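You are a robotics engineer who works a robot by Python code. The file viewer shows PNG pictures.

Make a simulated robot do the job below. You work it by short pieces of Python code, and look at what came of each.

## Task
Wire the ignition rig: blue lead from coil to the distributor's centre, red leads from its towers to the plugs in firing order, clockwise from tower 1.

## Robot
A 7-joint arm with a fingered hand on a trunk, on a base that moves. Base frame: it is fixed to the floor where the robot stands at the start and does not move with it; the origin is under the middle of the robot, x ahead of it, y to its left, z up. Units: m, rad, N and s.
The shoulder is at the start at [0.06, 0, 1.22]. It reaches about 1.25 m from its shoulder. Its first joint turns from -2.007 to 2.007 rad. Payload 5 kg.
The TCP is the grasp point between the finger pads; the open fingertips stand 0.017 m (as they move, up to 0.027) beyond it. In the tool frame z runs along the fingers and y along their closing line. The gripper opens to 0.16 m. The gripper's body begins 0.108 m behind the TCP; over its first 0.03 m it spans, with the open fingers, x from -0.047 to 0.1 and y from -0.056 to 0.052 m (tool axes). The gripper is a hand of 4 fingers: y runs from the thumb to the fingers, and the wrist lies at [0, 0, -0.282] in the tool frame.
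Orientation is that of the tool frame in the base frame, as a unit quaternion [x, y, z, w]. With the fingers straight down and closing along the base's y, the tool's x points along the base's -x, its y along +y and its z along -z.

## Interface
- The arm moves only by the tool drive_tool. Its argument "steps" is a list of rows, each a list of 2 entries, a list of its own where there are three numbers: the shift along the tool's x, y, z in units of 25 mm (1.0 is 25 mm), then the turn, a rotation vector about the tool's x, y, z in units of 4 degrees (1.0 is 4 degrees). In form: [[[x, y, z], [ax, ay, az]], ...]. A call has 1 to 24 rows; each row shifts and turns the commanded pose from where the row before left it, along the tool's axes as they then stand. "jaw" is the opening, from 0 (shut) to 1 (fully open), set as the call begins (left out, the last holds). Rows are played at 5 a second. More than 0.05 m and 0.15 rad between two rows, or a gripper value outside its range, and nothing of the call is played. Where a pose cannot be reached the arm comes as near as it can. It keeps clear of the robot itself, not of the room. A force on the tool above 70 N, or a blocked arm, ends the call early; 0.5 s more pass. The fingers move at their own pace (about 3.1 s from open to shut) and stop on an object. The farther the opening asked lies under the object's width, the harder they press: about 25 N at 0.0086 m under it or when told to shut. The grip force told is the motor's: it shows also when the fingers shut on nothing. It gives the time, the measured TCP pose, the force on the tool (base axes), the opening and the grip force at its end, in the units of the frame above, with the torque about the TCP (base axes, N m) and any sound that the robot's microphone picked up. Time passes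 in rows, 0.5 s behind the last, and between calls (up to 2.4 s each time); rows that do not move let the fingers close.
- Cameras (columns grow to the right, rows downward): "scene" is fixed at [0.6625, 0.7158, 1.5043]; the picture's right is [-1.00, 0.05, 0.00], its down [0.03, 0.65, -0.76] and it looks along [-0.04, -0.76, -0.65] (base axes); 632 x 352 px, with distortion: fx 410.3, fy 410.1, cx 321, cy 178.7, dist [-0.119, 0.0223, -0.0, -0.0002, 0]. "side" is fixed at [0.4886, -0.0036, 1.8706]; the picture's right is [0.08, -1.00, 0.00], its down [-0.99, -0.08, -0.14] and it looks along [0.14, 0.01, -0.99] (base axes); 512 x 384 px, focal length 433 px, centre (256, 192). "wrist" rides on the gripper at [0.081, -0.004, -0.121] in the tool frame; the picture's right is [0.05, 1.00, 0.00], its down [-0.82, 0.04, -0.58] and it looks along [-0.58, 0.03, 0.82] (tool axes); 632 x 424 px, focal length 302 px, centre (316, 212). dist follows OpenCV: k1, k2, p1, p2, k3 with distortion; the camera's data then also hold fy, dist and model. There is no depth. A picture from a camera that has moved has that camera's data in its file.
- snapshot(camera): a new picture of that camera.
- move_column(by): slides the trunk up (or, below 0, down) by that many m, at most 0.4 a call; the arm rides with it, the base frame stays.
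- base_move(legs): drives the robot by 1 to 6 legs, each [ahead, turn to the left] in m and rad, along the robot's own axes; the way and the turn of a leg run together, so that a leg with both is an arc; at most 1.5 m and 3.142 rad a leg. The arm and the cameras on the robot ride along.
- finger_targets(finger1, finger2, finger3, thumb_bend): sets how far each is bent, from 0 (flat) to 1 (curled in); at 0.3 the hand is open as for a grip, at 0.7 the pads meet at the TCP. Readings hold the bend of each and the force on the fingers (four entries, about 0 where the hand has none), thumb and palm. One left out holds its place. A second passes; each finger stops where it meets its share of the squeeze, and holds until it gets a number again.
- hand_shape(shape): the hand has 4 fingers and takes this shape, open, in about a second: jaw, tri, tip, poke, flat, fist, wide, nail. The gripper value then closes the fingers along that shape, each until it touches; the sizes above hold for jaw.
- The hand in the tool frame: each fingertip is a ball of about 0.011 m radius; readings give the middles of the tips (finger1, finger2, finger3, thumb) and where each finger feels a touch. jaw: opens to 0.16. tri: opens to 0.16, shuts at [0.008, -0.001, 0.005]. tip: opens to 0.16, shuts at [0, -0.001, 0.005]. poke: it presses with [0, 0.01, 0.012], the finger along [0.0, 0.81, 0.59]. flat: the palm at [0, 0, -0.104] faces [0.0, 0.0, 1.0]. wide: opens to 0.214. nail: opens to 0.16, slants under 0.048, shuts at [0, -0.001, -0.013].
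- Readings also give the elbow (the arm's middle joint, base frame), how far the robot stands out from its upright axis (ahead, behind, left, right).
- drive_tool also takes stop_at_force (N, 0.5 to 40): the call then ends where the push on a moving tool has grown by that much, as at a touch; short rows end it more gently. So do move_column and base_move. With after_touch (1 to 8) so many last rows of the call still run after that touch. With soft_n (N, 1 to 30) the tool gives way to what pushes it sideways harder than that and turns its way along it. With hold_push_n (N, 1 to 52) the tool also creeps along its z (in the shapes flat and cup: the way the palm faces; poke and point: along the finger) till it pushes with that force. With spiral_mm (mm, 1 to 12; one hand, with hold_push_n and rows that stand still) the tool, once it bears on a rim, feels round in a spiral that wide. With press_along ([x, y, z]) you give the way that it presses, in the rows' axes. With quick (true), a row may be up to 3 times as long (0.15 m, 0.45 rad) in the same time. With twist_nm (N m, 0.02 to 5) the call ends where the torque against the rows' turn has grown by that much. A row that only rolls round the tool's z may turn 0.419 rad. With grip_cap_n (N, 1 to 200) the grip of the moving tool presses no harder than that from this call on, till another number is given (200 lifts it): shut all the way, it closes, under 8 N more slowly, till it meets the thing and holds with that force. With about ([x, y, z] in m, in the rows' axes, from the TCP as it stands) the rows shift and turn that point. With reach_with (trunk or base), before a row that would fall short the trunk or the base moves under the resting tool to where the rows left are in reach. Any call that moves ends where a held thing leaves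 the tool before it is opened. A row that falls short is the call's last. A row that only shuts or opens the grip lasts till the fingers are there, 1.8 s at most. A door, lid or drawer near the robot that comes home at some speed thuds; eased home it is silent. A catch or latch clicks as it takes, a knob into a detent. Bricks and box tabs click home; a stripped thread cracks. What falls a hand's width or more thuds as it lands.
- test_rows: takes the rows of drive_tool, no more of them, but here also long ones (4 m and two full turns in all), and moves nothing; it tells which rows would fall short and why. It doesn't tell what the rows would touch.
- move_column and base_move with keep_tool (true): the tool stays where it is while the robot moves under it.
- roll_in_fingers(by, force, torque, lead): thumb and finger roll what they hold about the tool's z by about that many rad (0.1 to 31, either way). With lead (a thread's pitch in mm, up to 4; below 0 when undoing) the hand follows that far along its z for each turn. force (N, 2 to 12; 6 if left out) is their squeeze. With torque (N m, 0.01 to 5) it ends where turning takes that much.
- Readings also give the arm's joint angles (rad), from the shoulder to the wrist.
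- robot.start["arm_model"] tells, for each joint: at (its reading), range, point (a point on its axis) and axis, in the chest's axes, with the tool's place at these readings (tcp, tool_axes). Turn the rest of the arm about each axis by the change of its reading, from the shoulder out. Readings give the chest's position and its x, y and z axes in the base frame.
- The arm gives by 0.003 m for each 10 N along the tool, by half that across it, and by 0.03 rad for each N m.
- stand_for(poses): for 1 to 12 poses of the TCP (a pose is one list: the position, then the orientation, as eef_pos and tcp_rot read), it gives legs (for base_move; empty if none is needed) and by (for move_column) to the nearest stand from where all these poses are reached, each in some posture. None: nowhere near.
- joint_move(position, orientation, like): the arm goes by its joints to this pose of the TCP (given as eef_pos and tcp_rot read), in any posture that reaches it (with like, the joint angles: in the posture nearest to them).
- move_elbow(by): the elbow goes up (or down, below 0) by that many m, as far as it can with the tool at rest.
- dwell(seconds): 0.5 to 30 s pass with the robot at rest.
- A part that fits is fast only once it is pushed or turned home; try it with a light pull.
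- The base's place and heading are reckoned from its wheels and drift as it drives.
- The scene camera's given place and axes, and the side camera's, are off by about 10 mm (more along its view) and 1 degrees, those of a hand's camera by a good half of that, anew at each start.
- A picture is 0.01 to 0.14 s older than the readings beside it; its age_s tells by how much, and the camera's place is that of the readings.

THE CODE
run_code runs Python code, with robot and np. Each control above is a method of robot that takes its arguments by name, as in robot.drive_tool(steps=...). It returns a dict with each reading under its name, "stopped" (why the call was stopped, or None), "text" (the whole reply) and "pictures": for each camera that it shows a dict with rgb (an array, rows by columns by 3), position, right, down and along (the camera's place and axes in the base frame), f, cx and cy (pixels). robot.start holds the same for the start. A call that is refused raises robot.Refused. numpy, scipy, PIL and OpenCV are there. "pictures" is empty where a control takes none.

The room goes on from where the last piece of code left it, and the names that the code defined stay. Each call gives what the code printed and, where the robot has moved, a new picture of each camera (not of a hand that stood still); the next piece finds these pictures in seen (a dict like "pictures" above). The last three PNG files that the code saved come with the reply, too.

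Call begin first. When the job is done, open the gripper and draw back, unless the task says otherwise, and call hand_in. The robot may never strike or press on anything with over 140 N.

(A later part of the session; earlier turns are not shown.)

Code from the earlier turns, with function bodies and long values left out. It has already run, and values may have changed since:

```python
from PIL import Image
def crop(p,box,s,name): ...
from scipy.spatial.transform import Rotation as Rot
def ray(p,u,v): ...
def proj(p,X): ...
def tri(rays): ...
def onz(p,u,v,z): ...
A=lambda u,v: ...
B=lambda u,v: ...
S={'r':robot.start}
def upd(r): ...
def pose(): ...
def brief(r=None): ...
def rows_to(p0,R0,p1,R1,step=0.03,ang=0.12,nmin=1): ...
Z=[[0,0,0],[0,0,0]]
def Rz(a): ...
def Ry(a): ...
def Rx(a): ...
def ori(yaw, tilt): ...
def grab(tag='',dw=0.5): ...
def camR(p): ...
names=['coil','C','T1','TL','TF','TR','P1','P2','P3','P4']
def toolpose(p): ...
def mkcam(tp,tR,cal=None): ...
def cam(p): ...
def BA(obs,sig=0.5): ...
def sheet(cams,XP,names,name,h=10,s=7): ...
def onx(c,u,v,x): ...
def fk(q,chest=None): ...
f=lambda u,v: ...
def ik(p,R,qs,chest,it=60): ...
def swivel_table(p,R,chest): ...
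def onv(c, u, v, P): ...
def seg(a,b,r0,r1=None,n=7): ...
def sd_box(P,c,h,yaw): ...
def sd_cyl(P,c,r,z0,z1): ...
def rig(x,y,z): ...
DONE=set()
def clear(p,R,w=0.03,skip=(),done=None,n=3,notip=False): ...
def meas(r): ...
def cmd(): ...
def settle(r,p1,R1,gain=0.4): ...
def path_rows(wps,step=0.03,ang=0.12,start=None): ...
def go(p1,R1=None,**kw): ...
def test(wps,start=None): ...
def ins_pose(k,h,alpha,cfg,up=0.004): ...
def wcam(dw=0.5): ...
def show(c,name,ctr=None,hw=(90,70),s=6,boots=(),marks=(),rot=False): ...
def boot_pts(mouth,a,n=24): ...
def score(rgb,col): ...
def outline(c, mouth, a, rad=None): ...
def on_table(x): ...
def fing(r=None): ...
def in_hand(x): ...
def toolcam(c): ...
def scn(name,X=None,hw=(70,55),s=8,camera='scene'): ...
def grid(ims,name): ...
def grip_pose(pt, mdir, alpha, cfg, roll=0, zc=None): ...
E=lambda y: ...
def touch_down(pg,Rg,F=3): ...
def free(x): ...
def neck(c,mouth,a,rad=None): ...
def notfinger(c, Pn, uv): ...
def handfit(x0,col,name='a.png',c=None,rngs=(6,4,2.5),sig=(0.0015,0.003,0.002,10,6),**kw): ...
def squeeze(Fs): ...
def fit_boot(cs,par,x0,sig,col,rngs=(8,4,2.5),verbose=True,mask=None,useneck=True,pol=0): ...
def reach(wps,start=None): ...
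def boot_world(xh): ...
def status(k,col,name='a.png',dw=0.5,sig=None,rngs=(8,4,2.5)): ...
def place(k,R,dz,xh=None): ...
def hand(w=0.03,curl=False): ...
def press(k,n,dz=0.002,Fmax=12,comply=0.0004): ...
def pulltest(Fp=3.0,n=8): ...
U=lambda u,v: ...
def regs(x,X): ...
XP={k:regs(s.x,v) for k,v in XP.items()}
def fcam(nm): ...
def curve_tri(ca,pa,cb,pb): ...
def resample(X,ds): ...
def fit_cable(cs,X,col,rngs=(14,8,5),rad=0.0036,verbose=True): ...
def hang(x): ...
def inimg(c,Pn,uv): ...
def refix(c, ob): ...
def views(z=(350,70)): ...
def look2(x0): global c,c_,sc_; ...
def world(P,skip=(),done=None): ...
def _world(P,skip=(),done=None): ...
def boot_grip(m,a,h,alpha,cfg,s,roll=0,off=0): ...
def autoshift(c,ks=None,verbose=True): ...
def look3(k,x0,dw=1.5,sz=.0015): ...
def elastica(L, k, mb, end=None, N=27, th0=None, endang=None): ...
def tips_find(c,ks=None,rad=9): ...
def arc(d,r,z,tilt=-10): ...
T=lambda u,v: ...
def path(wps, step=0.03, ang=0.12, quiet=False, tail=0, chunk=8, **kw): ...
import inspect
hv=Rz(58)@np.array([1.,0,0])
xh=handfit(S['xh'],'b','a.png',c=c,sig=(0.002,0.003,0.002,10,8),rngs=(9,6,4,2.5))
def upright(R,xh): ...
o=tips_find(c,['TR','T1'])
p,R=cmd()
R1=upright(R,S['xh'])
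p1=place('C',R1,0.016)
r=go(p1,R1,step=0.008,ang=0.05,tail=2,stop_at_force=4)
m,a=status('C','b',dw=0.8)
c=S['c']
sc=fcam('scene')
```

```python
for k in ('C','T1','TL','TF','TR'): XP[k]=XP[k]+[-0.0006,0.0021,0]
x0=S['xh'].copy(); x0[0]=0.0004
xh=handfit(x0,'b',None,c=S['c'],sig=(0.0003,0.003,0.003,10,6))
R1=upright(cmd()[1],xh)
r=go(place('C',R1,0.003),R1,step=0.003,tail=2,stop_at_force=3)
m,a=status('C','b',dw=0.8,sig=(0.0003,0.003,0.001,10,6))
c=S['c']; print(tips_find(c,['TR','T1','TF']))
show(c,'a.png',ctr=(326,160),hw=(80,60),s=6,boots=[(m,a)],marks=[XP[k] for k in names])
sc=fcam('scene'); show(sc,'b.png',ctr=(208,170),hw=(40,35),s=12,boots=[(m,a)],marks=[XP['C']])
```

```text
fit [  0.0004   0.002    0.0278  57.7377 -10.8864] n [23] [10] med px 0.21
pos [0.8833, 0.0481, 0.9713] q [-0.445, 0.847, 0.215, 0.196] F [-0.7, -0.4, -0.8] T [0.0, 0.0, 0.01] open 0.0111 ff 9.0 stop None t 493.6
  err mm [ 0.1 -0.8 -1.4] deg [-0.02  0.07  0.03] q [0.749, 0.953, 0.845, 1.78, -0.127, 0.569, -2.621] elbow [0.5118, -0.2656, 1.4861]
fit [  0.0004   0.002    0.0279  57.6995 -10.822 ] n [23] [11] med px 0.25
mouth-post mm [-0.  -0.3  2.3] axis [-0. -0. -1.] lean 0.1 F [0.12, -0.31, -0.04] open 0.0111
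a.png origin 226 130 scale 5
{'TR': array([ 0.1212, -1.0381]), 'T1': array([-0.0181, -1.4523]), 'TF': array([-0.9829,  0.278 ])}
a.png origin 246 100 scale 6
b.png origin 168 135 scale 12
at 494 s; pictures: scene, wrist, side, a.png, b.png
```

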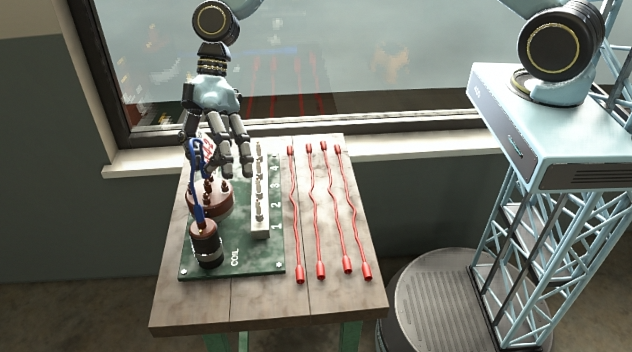

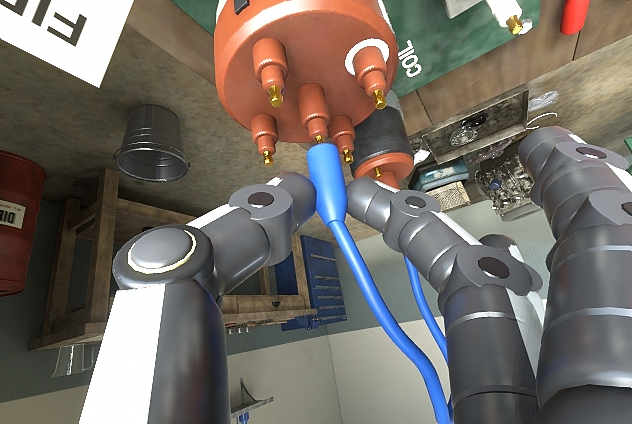

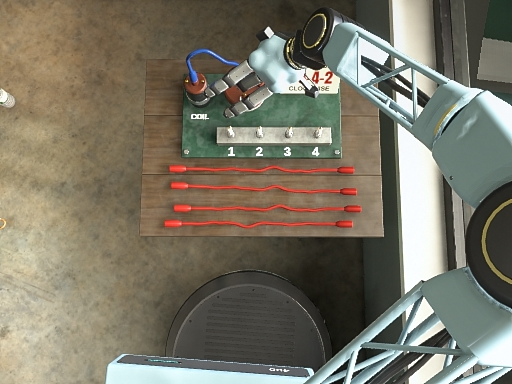

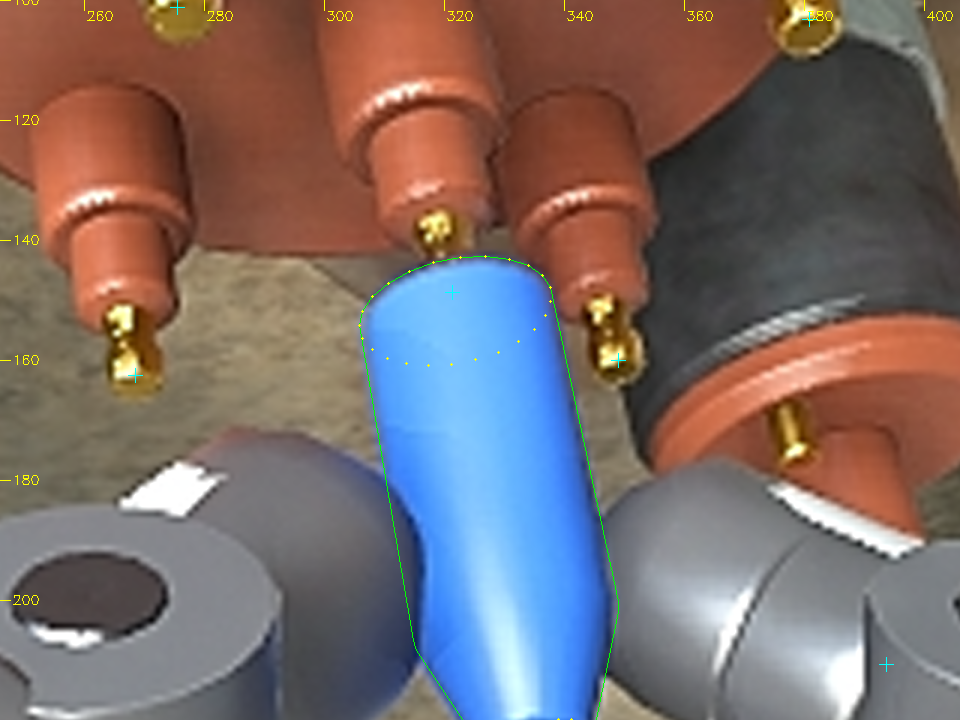

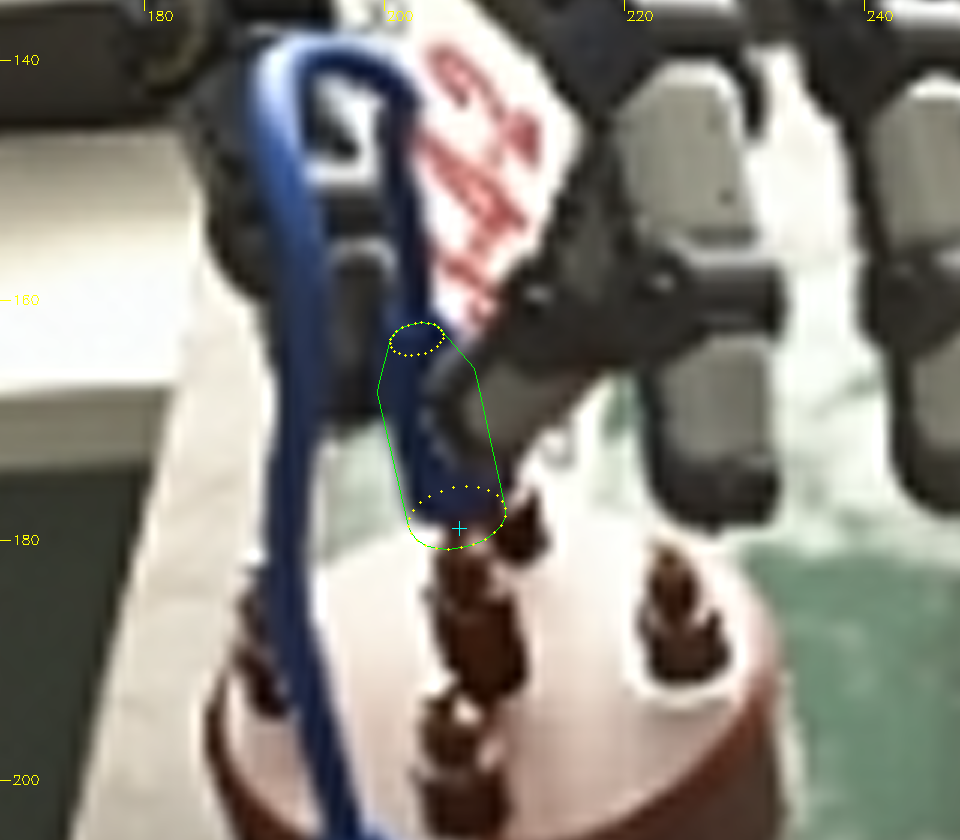

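```python
R1=cmd()[1]
for dz in (-0.003,-0.007,-0.010):
    p1=place('C',R1,dz)
    r=go(p1,R1,step=0.001,tail=3,stop_at_force=5,quiet=True)
    print(dz,r['eef_pos'],r.get('mean force'),r['stopped'])
    if r['stopped']: break
    S['cmd']=(p1,R1)
m,a=status('C','b',dw=0.5,sig=(0.0003,0.003,0.001,10,6))
show(S['c'],'a.png',ctr=(326,160),hw=(80,60),s=6,boots=[(m,a)],marks=[XP[k] for k in names])
```

```text
-0.003 [0.8842, 0.0483, 0.9677] [-0.2, -0.02, -0.42] None
-0.007 [0.8836, 0.0481, 0.962] [-0.07, -0.47, -0.12] None
-0.01 [0.8833, 0.05, 0.9605] [0.13, -0.66, 2.27] None
fit [ 0.0005  0.0016  0.0274 58.3564 -9.2619] n [23] [10] med px 0.24
mouth-post mm [-0.1  0.5 -9.6] axis [-0.02  0.02 -1.  ] lean 1.7 F [0.52, -0.17, 1.77] open 0.011
a.png origin 226 130 scale 5
a.png origin 246 100 scale 6
at 501 s; pictures: scene, wrist, side, a.png
```

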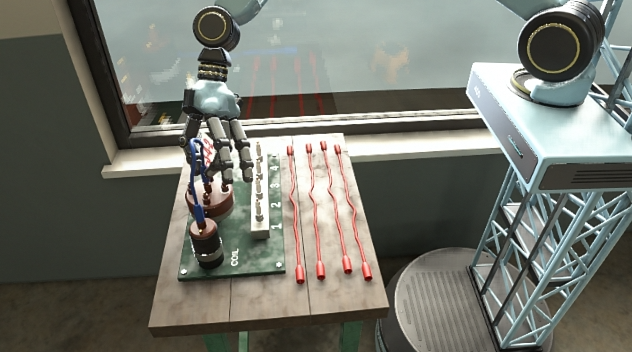

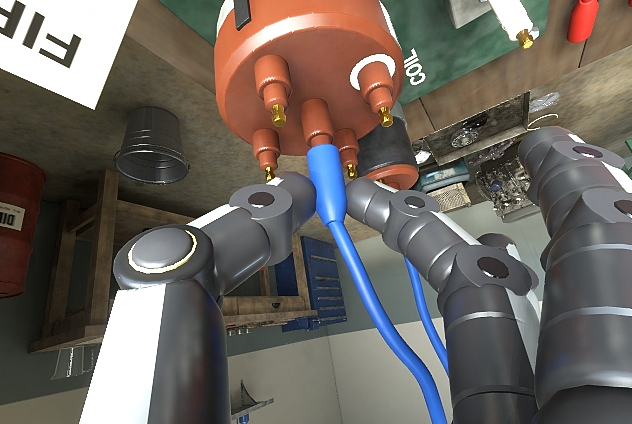

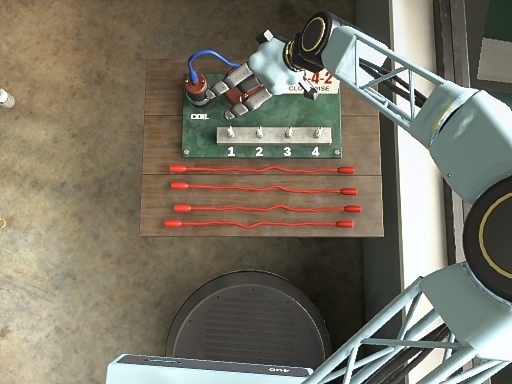

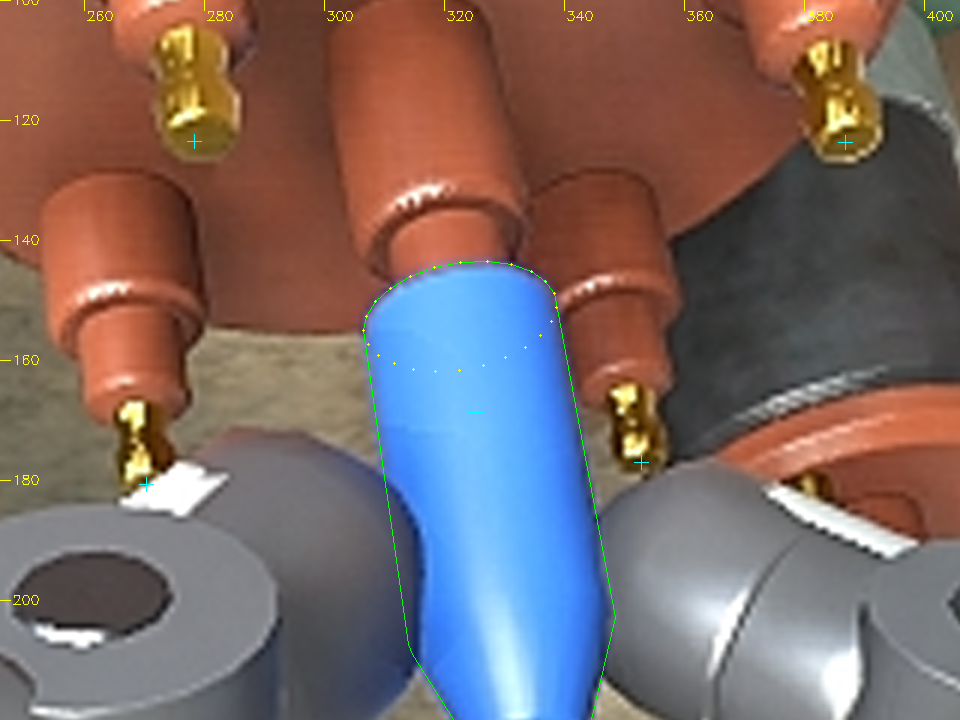

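```python
def press(k,n,dz=0.002,Fmax=12,comply=0.0004):
    snapped=False
    for i in range(n):
        p,R=cmd(); F=np.array(S['r'].get('mean force') or S['r']['contact_force'])
        if F[2]>Fmax: print('force limit'); break
        d=np.clip(F[:2]*comply,-0.001,0.001)*(np.abs(F[:2])>0.5)
        p1=p+[d[0],d[1],-dz]
        r=go(p1,R,step=0.001,tail=3,quiet=True)
        if not r['stopped']: S['cmd']=(p1,R)
        print('depth',round(float((boot_world(S['xh'])[0]-XP[k])[2]*1000),1),'z',r['eef_pos'][2],'F',r.get('mean force'),'open',r['opening'],r['stopped'])
        if 'snap' in r['text']: snapped=True; break
        if r['stopped']: break
    return snapped
sn=press('C',7); print(sn)
m,a=status('C','b',dw=0.5,sig=(0.0003,0.003,0.002,10,6))
show(S['c'],'a.png',ctr=(326,160),hw=(80,60),s=6,marks=[XP[k] for k in names])
```

```text
depth -11.6 z 0.9592 F [0.75, -0.53, 2.86] open 0.0109 None
depth -13.6 z 0.9586 F [0.25, -0.28, 4.0] open 0.0109 None
depth -15.6 z 0.9563 F [0.14, -0.29, 6.44] open 0.011 None
depth -17.6 z 0.9565 F [0.13, -0.05, 9.03] open 0.0112 None
depth -19.6 z 0.9561 F [-0.07, -0.6, 11.53] open 0.0113 None
  >> ['heard: snap']
depth -21.6 z 0.953 F [-0.26, 0.35, 8.79] open 0.0113 None
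True
fit [ 0.0004  0.0022  0.0267 58.6092 -9.2728] n [23] [11] med px 0.22
mouth-post mm [ -0.1   0.4 -20.7] axis [-0.02  0.03 -1.  ] lean 1.8 F [-0.33, 0.6, 8.81] open 0.0113
a.png origin 226 130 scale 5
a.png origin 246 100 scale 6
at 509 s; pictures: scene, wrist, side, a.png
```

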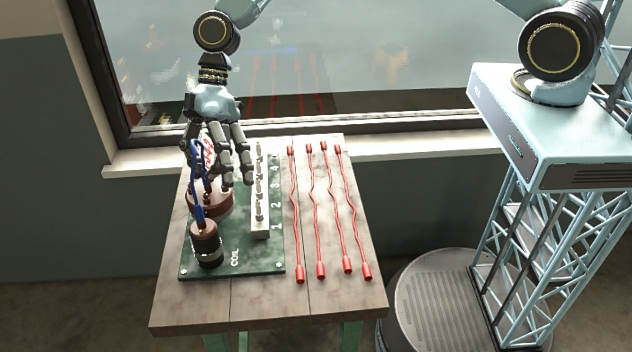

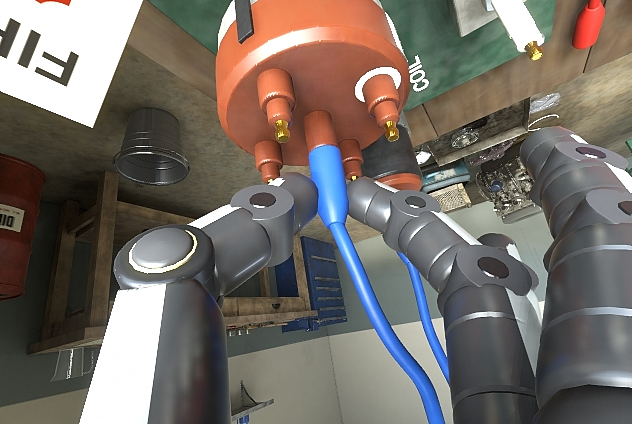

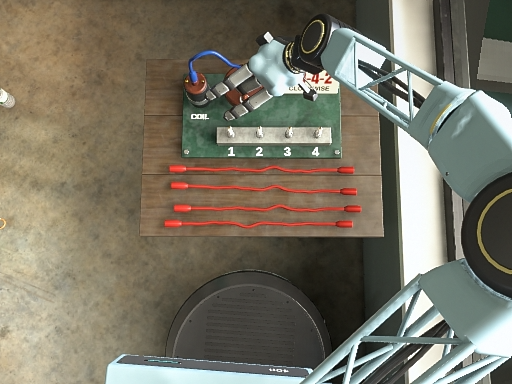

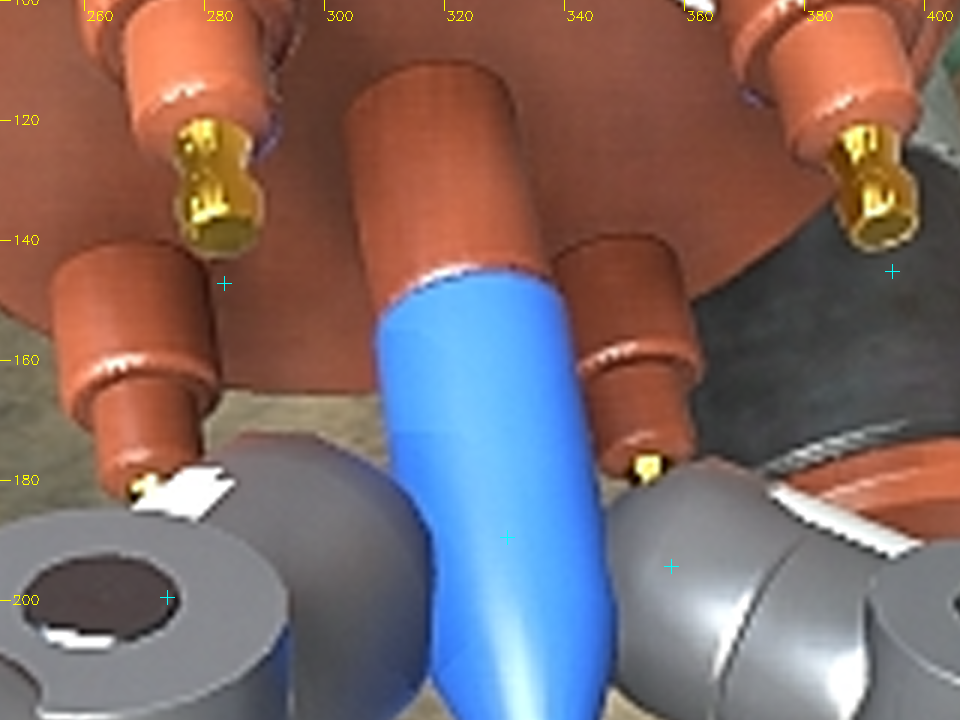

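```python
pulltest()
def release(back=0.05,w=0.030):
    p,R=cmd(); F=S['r'].get('mean force')[2]
    if F<-1: 
        p1=p+[0,0,F*0.00033]; go(p1,R,step=0.002,tail=1,quiet=True); S['cmd']=(p1,R)
    r=upd(robot.drive_tool(steps=[Z]*5,jaw=w/0.16,grip_cap_n=200)); fing()
    p,R=cmd(); r=go(p-R[:,2]*back,R,step=0.008,stop_at_force=4)
release(0.06)
DONE.add('C')
c=wcam(1.0); Image.fromarray(c['rgb']).resize((1264,848),Image.BICUBIC).save('a.png')
scn('b.png',X=XP['C']+[0,0.03,0.04],hw=(70,60),s=7)
scn('c.png',X=XP['C']+[0,0.03,0.04],hw=(70,60),s=7,camera='side')
```

```text
up 3.0 z 0.9533 F [0.2, 0.84, 3.09]
  up 2.2 z 0.9534 F [-0.96, 0.01, -1.44]
  up 0.7 z 0.9533 F [-0.74, 0.06, -3.26]
  tips [-0.0006, 0.0249, 0.0074] [0.0003, -0.0287, 0.0044] ff [0.0, 0.0, 0.1, 0.0, 0.0, 0.0] touch None mF [-0.24, -0.27, -0.43] open 0.0302 grip 0.0
pos [0.8744, 0.0182, 1.0019] q [-0.446, 0.847, 0.215, 0.195] F [0.4, -0.4, 0.0] T [-0.01, 0.02, -0.01] open 0.0302 ff 0.1 stop None t 518.2
  err mm [-0.9  2.  -0.5] deg [-0.08  0.12  0.14] q [0.82, 0.918, 0.887, 1.787, -0.127, 0.628, -2.634] elbow [0.4843, -0.281, 1.5]
at 519 s; pictures: scene, wrist, side, a.png, b.png, c.png
```

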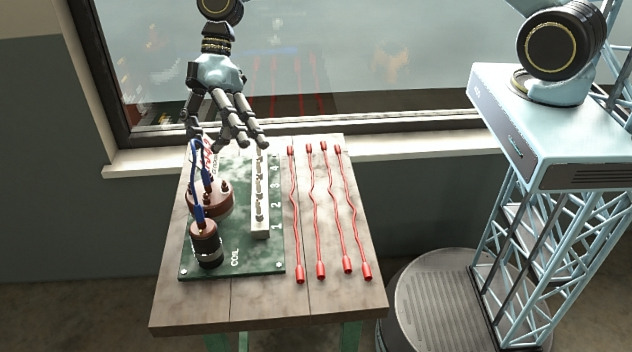

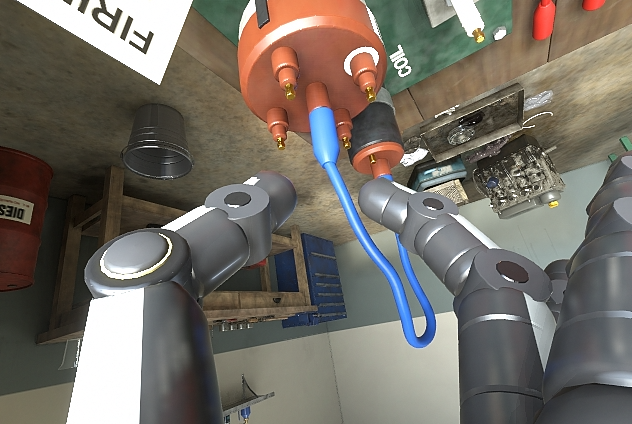

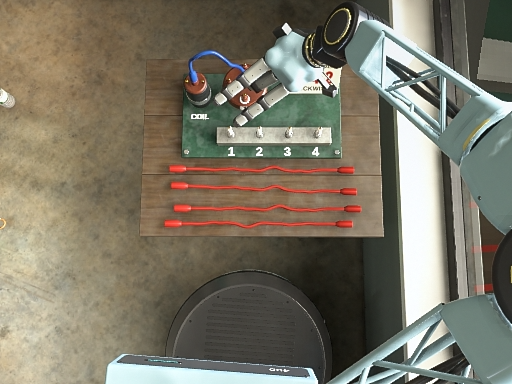

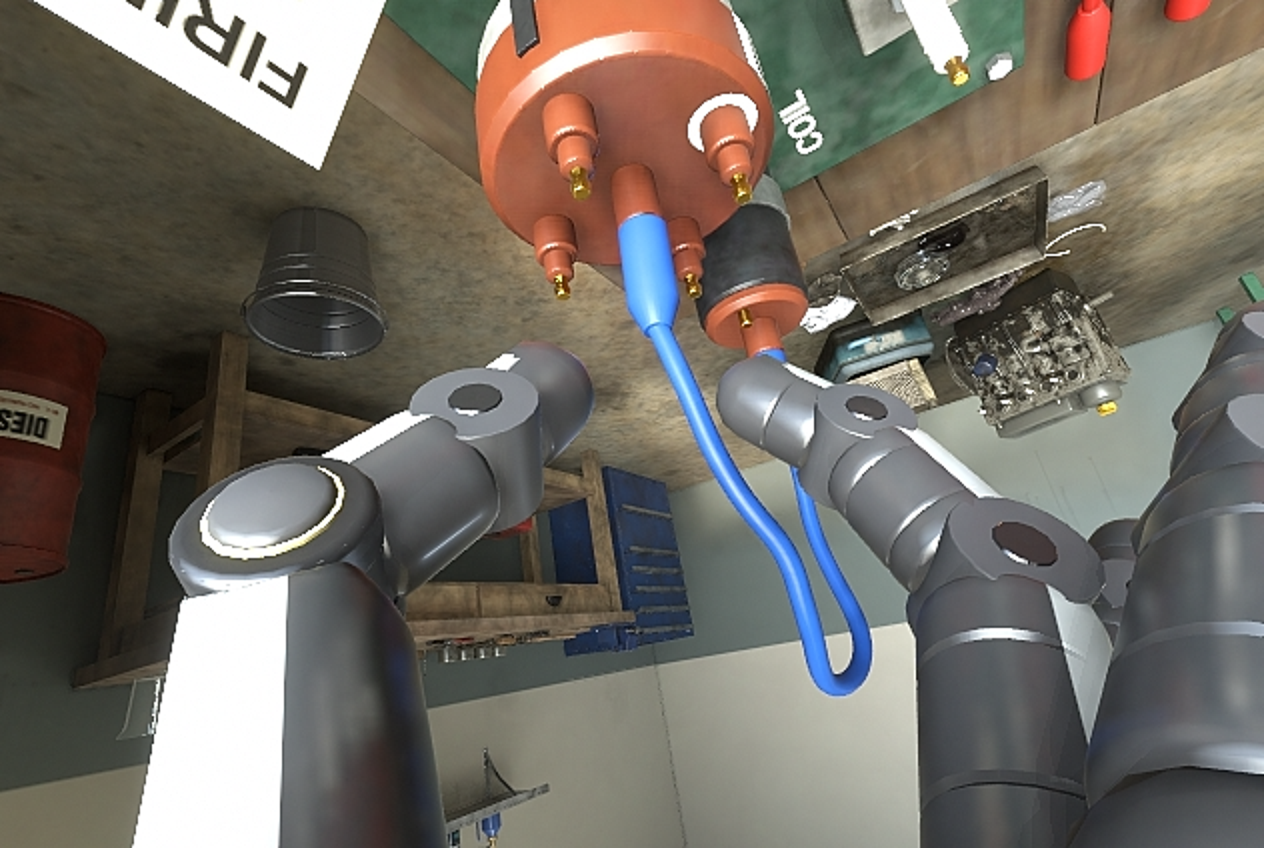

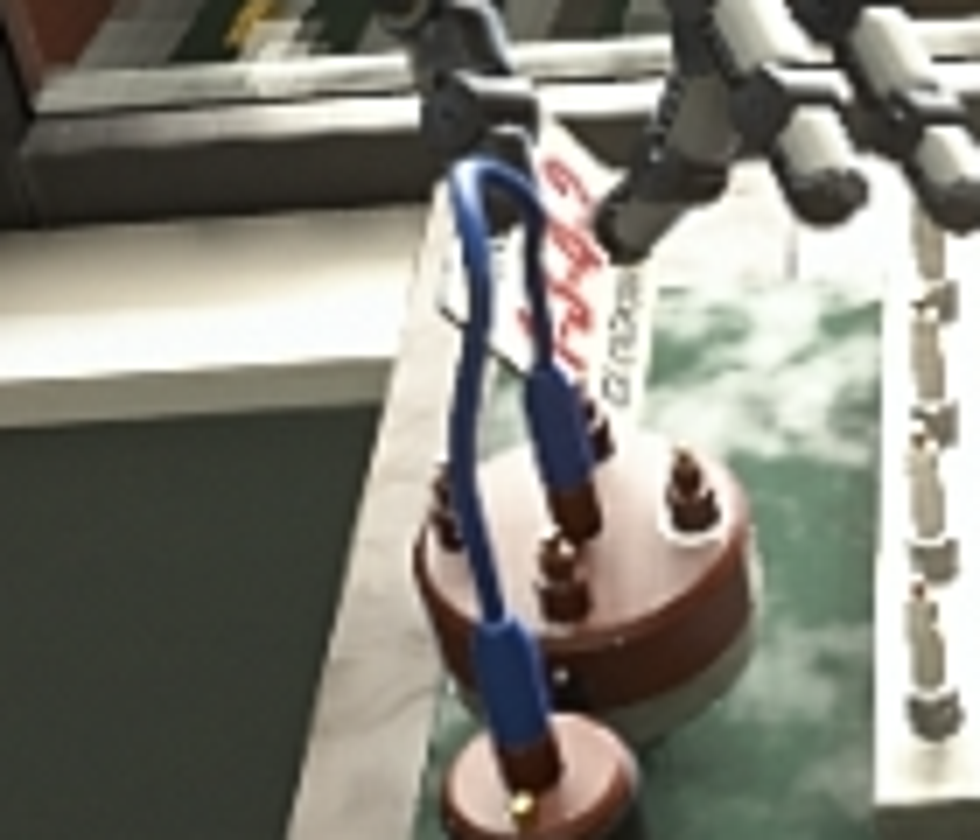

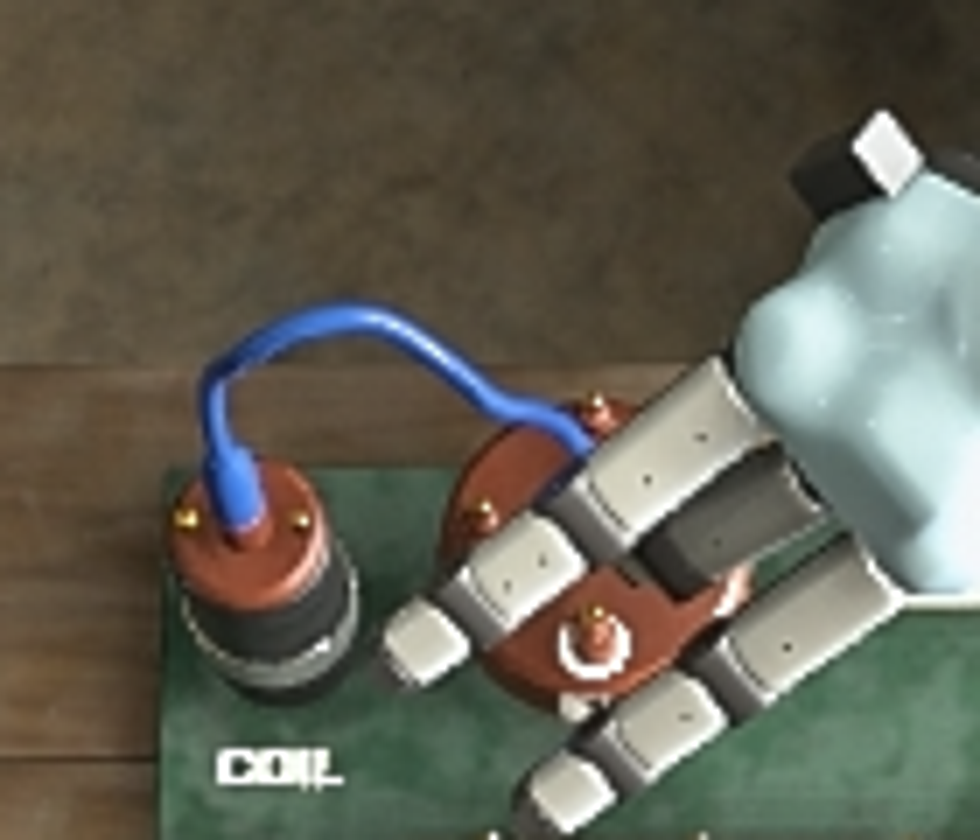

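```python
cB=c
p,R=cmd()
wps=[(p+[-0.04,-0.04,0.04],R),(np.array([0.66,0.0,1.02]),ori(0,0))]
if reach(wps): r=path(wps)
c=wcam(1.0); Image.fromarray(c['rgb']).resize((1264,848),Image.BICUBIC).save('a.png')
print(robot.start['arm_model'])
```

```text
pos [0.6601, 0.0002, 1.0212] q [0.0, 1.0, -0.001, 0.003] F [0.8, 0.0, 0.5] T [0.02, 0.0, -0.03] open 0.0297 ff 0.0 stop None t 522.8
  err mm [0.1 0.2 1.2] deg [-0.11 -0.34  0.  ] q [0.258, 0.353, 0.293, 2.267, -0.197, 0.539, -1.382] elbow [0.3847, -0.0452, 1.6726]
{'at': [0.84456, 0.36355, 0.43092, 1.93784, -0.19408, 0.88, -1.88496], 'range': [[-1.95477, 1.95477], [-0.31416, 2.70526], [-2.56563, 2.56563], [0.03491, 2.56563], [-2.86234, 2.86234], [-2.00713, 2.00713], [-3.00197, 3.00197]], 'point': [[0.0599, 0.0001, -0.0999], [0.0599, 0.0001, 0.0001], [0.0953, -0.0398, 0.1401], [0.2157, -0.1481, 0.4527], [0.3469, -0.1995, 0.3914], [0.5766, -0.2741, 0.1918], [0.5766, -0.2741, 0.1218]], 'axis': [[0.0001, -0.0001, -1.0], [0.7476, 0.6641, 0.0], [0.2361, -0.2659, 0.9346], [0.4199, 0.8953, 0.1486], [0.7331, -0.2382, -0.637], [0.3089, 0.9511, -0.0001], [0.0001, -0.0001, -1.0]], 'slides': [False, False, False, False, False, False, False], 'tcp': [0.5766, -0.2741, -0.0899], 'tool_axes': [[-1.0, 0.0, -0.0001], [0.0, 1.0, -0.0001], [0.0001, -0.0001, -1.0]]}
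at 524 s; pictures: scene, wrist, side, a.png
```

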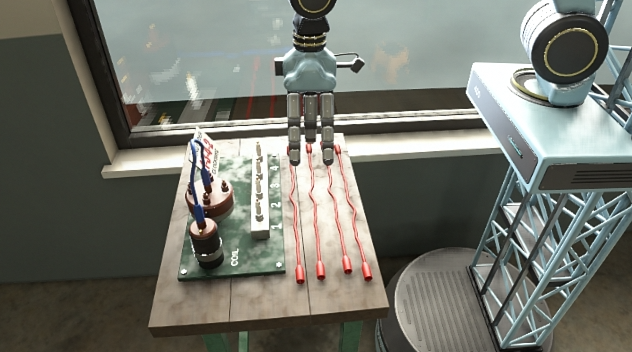

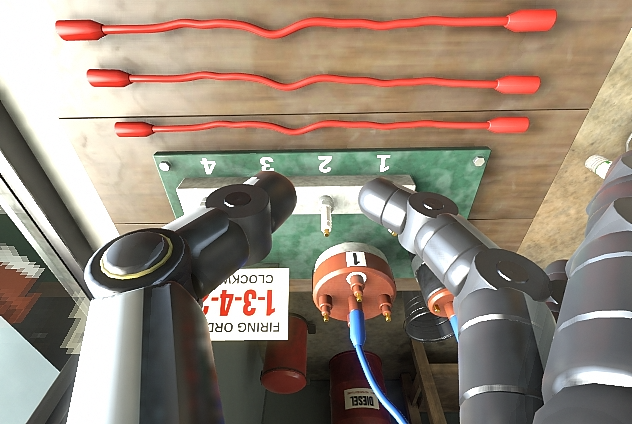

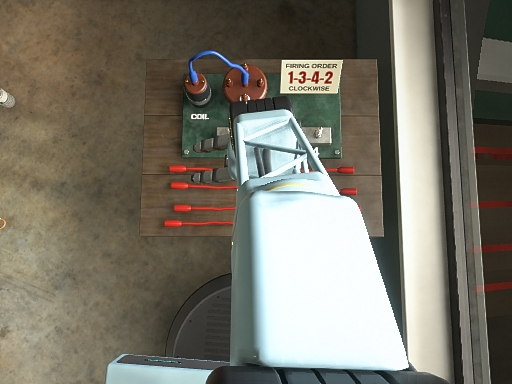

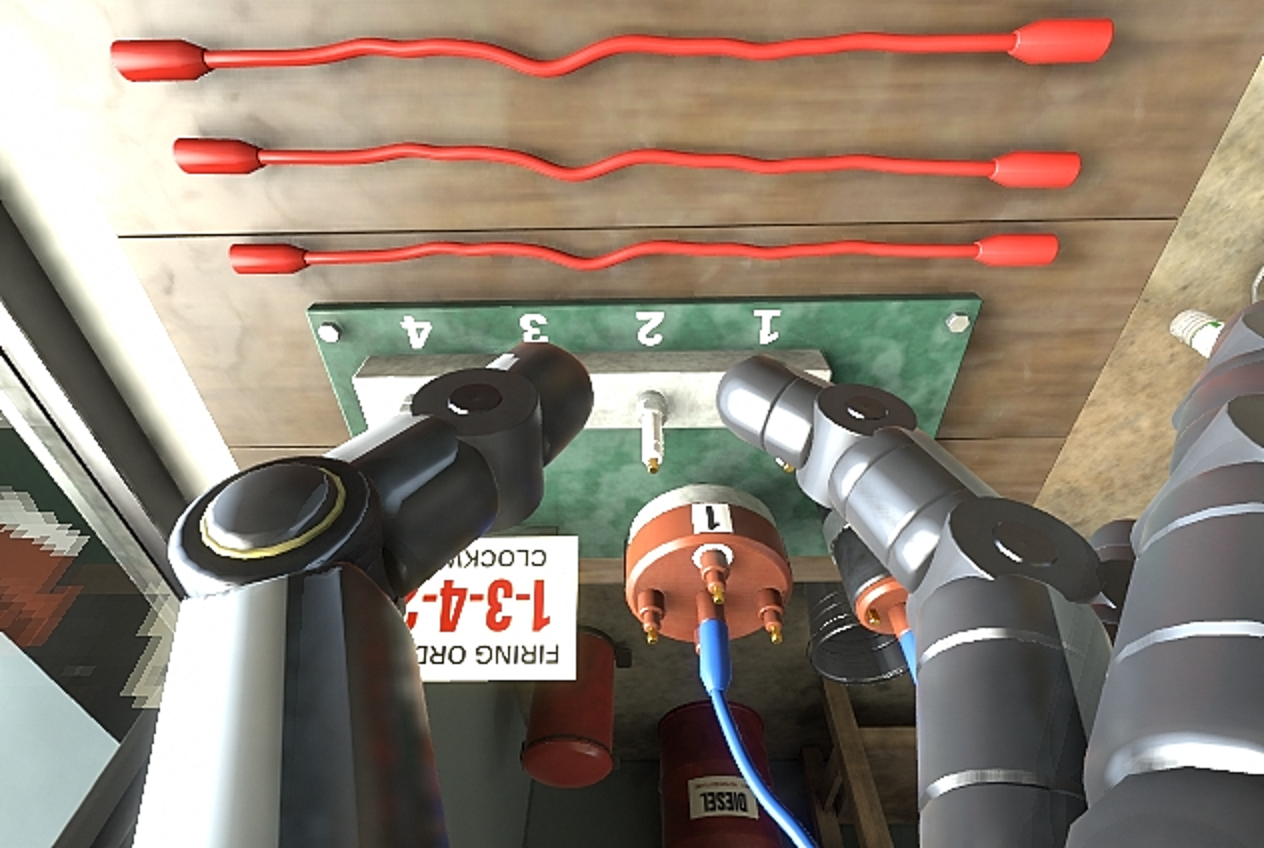

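```python
c0=robot.start['pictures']['side']['rgb']
Image.fromarray(c0).crop((130,140,400,260)).resize((1350,600),Image.BICUBIC).save('b.png')
cT=c
def boot_init(c,uv_mouth,uv_neck):
    m=onz(c,*uv_mouth,0.8085); n=onz(c,*uv_neck,0.8085); d=m-n
    return [m[0],m[1],np.degrees(np.arctan2(d[1],d[0]))]
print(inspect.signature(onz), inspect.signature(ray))
RB={}
for nm,a_,b_ in (('1L',(527,124),(488,125)),('2L',(538,84),(496,85)),('3L',(554,20),(507,21)),('1R',(117,129),(152,129)),('2R',(89,77),(129,78)),('3R',(58,30),(102,30))):
    try: x0=boot_init(c,a_,b_)
    except TypeError:
        def boot_init(c,uv_mouth,uv_neck):
            m=onz(c,uv_mouth,0.8085); n=onz(c,uv_neck,0.8085); d=m-n
            return [m[0],m[1],np.degrees(np.arctan2(d[1],d[0]))]
        x0=boot_init(c,a_,b_)
    RB[nm]=fit_boot(c,on_table,x0,[.005,.005,10],'r',rngs=(5,3,2),useneck=False)
show(c,'a.png',ctr=(510,75),hw=(90,70),s=6,boots=[on_table(v) for v in RB.values()])
show(c,'c.png',ctr=(120,75),hw=(90,70),s=6,boots=[on_table(v) for v in RB.values()])
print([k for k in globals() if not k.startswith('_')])
```

```text
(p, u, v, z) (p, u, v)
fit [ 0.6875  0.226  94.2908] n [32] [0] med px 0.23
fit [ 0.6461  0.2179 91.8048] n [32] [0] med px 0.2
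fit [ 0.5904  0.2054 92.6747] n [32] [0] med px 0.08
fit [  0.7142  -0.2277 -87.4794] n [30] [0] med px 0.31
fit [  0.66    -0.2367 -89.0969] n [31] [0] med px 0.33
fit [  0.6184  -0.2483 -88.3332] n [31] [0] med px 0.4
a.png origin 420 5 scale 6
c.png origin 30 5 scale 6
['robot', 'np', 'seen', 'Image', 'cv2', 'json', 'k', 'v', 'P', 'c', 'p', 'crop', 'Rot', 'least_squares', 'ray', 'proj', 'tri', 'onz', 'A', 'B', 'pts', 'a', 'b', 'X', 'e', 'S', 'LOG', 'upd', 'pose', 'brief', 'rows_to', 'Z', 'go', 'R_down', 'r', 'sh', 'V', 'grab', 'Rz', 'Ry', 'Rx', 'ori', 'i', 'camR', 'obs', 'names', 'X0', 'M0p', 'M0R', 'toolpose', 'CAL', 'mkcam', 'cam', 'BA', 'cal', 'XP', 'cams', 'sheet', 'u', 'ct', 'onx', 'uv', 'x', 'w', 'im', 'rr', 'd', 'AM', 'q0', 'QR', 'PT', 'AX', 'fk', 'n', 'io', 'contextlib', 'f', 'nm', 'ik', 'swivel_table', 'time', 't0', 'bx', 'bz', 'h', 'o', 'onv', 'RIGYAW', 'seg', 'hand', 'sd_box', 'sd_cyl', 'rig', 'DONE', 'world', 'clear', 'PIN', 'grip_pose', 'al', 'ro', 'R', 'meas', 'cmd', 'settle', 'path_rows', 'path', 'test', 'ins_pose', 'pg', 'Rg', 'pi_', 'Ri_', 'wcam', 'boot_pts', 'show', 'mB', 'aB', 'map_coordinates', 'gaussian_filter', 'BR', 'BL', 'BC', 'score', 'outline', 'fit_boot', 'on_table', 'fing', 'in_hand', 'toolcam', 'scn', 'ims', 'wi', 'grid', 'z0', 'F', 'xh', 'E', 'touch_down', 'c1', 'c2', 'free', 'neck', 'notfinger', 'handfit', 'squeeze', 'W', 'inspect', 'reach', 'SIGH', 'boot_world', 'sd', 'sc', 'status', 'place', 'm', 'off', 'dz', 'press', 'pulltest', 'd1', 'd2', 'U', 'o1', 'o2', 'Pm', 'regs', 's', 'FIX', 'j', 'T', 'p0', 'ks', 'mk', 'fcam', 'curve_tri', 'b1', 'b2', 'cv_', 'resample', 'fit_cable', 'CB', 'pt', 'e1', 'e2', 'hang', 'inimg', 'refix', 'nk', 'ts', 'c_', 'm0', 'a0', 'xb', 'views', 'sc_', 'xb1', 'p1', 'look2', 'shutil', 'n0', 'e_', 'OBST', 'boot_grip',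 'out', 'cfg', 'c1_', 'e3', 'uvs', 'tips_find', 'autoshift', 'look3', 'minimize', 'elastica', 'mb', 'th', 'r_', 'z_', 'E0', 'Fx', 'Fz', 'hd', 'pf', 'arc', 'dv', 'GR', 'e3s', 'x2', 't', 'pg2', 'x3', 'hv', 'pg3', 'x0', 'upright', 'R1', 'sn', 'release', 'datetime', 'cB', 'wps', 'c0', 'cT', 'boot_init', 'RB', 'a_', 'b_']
at 524 s; pictures: b.png, a.png, c.png
```

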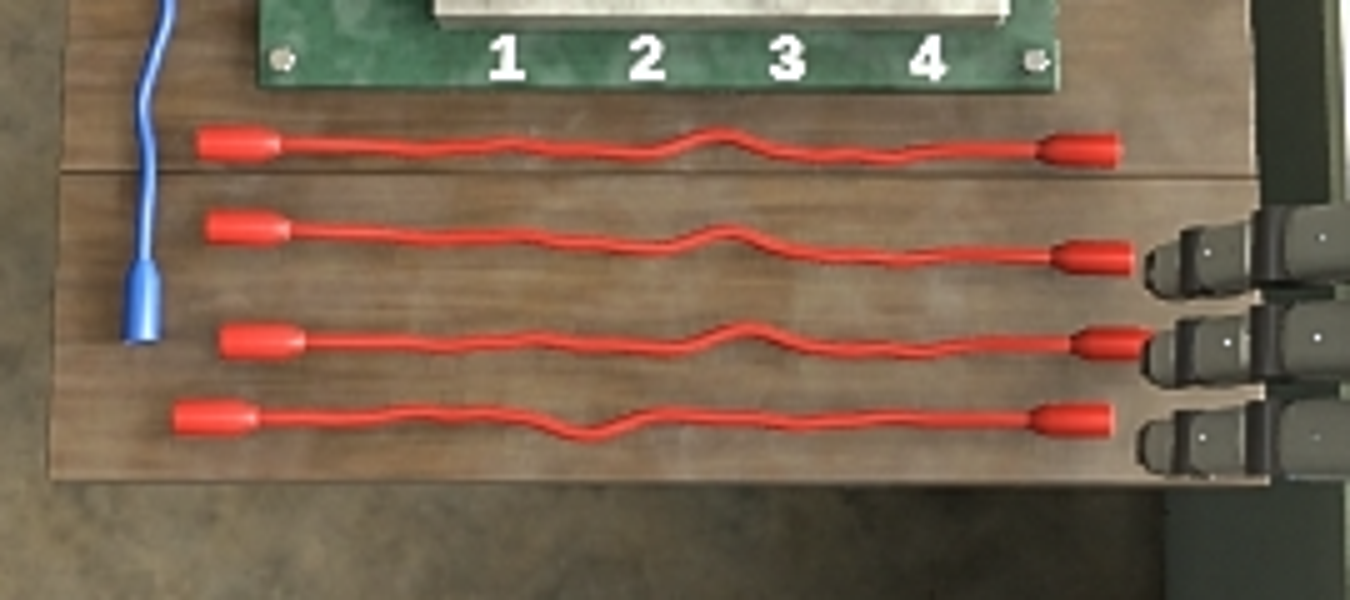

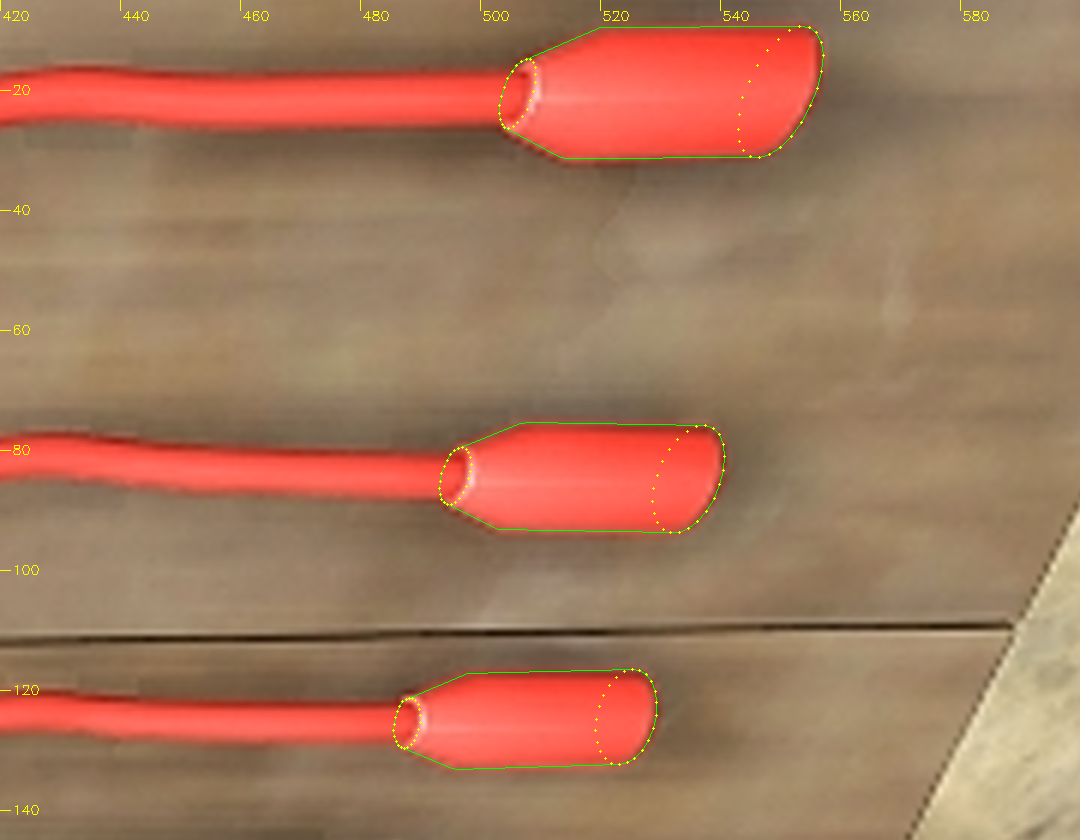

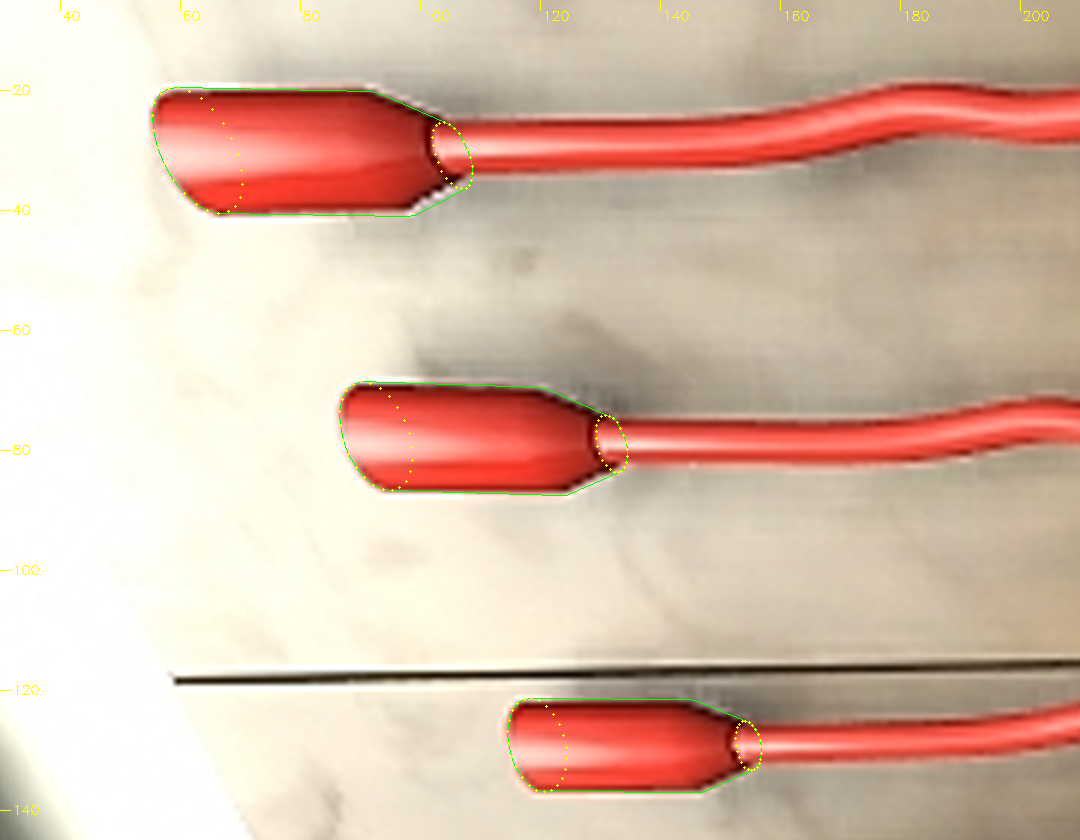

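```python
wps=[(np.array([0.56,0.20,0.92]),ori(80,5))]
if reach(wps): r=path(wps)
c=wcam(1.0)
x0=[0.543,0.231,93]
RB['4L']=fit_boot(c,on_table,x0,[.008,.008,10],'r',rngs=(12,7,4,2.5),useneck=False,mask=inimg)
for k in ('3L','2L'): RB[k]=fit_boot(c,on_table,RB[k],[.005,.005,10],'r',rngs=(7,4,2.5),useneck=False,mask=inimg)
show(c,'a.png',ctr=(316,120),hw=(150,110),s=4,boots=[on_table(RB[k]) for k in ('4L','3L','2L')])
r=upd(robot.hand_shape(shape='nail')); ims=[]
for w in (0.03,0.017):
    r=upd(robot.drive_tool(steps=[Z]*10,jaw=w/0.16)); print(r['fingertips'],r['bend'],r['opening'])
    ims.append(scn(None,hw=(50,40),s=7))
Image.fromarray(np.hstack(ims)).save('b.png')
```

```text
pos [0.561, 0.2002, 0.919] q [-0.642, 0.765, 0.029, 0.034] F [0.4, -0.1, 0.2] T [0.0, 0.05, 0.03] open 0.0297 ff 0.1 stop None t 526.8
  err mm [ 1.   0.2 -1. ] deg [0.13 0.02 0.01] q [-0.044, 0.534, 0.438, 2.431, -0.721, 0.223, -1.843] elbow [0.4654, 0.0289, 1.6301]
fit [ 0.5498  0.2259 93.3048] n [32] [0] med px 0.21
fit [ 0.5887  0.2065 93.553 ] n [32] [0] med px 0.25
fit [ 0.6449  0.2193 91.6555] n [32] [0] med px 0.22
a.png origin 166 10 scale 4
[[0.0302, 0.118, -0.0084], [-0.001, 0.0253, -0.0117], [-0.0303, 0.1242, -0.0133], [-0.0003, -0.0274, -0.0144]] [0.07, 0.68, 0.02, 0.53] 0.03
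[[0.0299, 0.1242, -0.0149], [0.0004, 0.0185, -0.0124], [-0.0298, 0.1241, -0.0149], [0.0, -0.021, -0.0145]] [0.01, 0.71, 0.02, 0.56] 0.0171
at 537 s; pictures: scene, wrist, side, a.png, b.png
```

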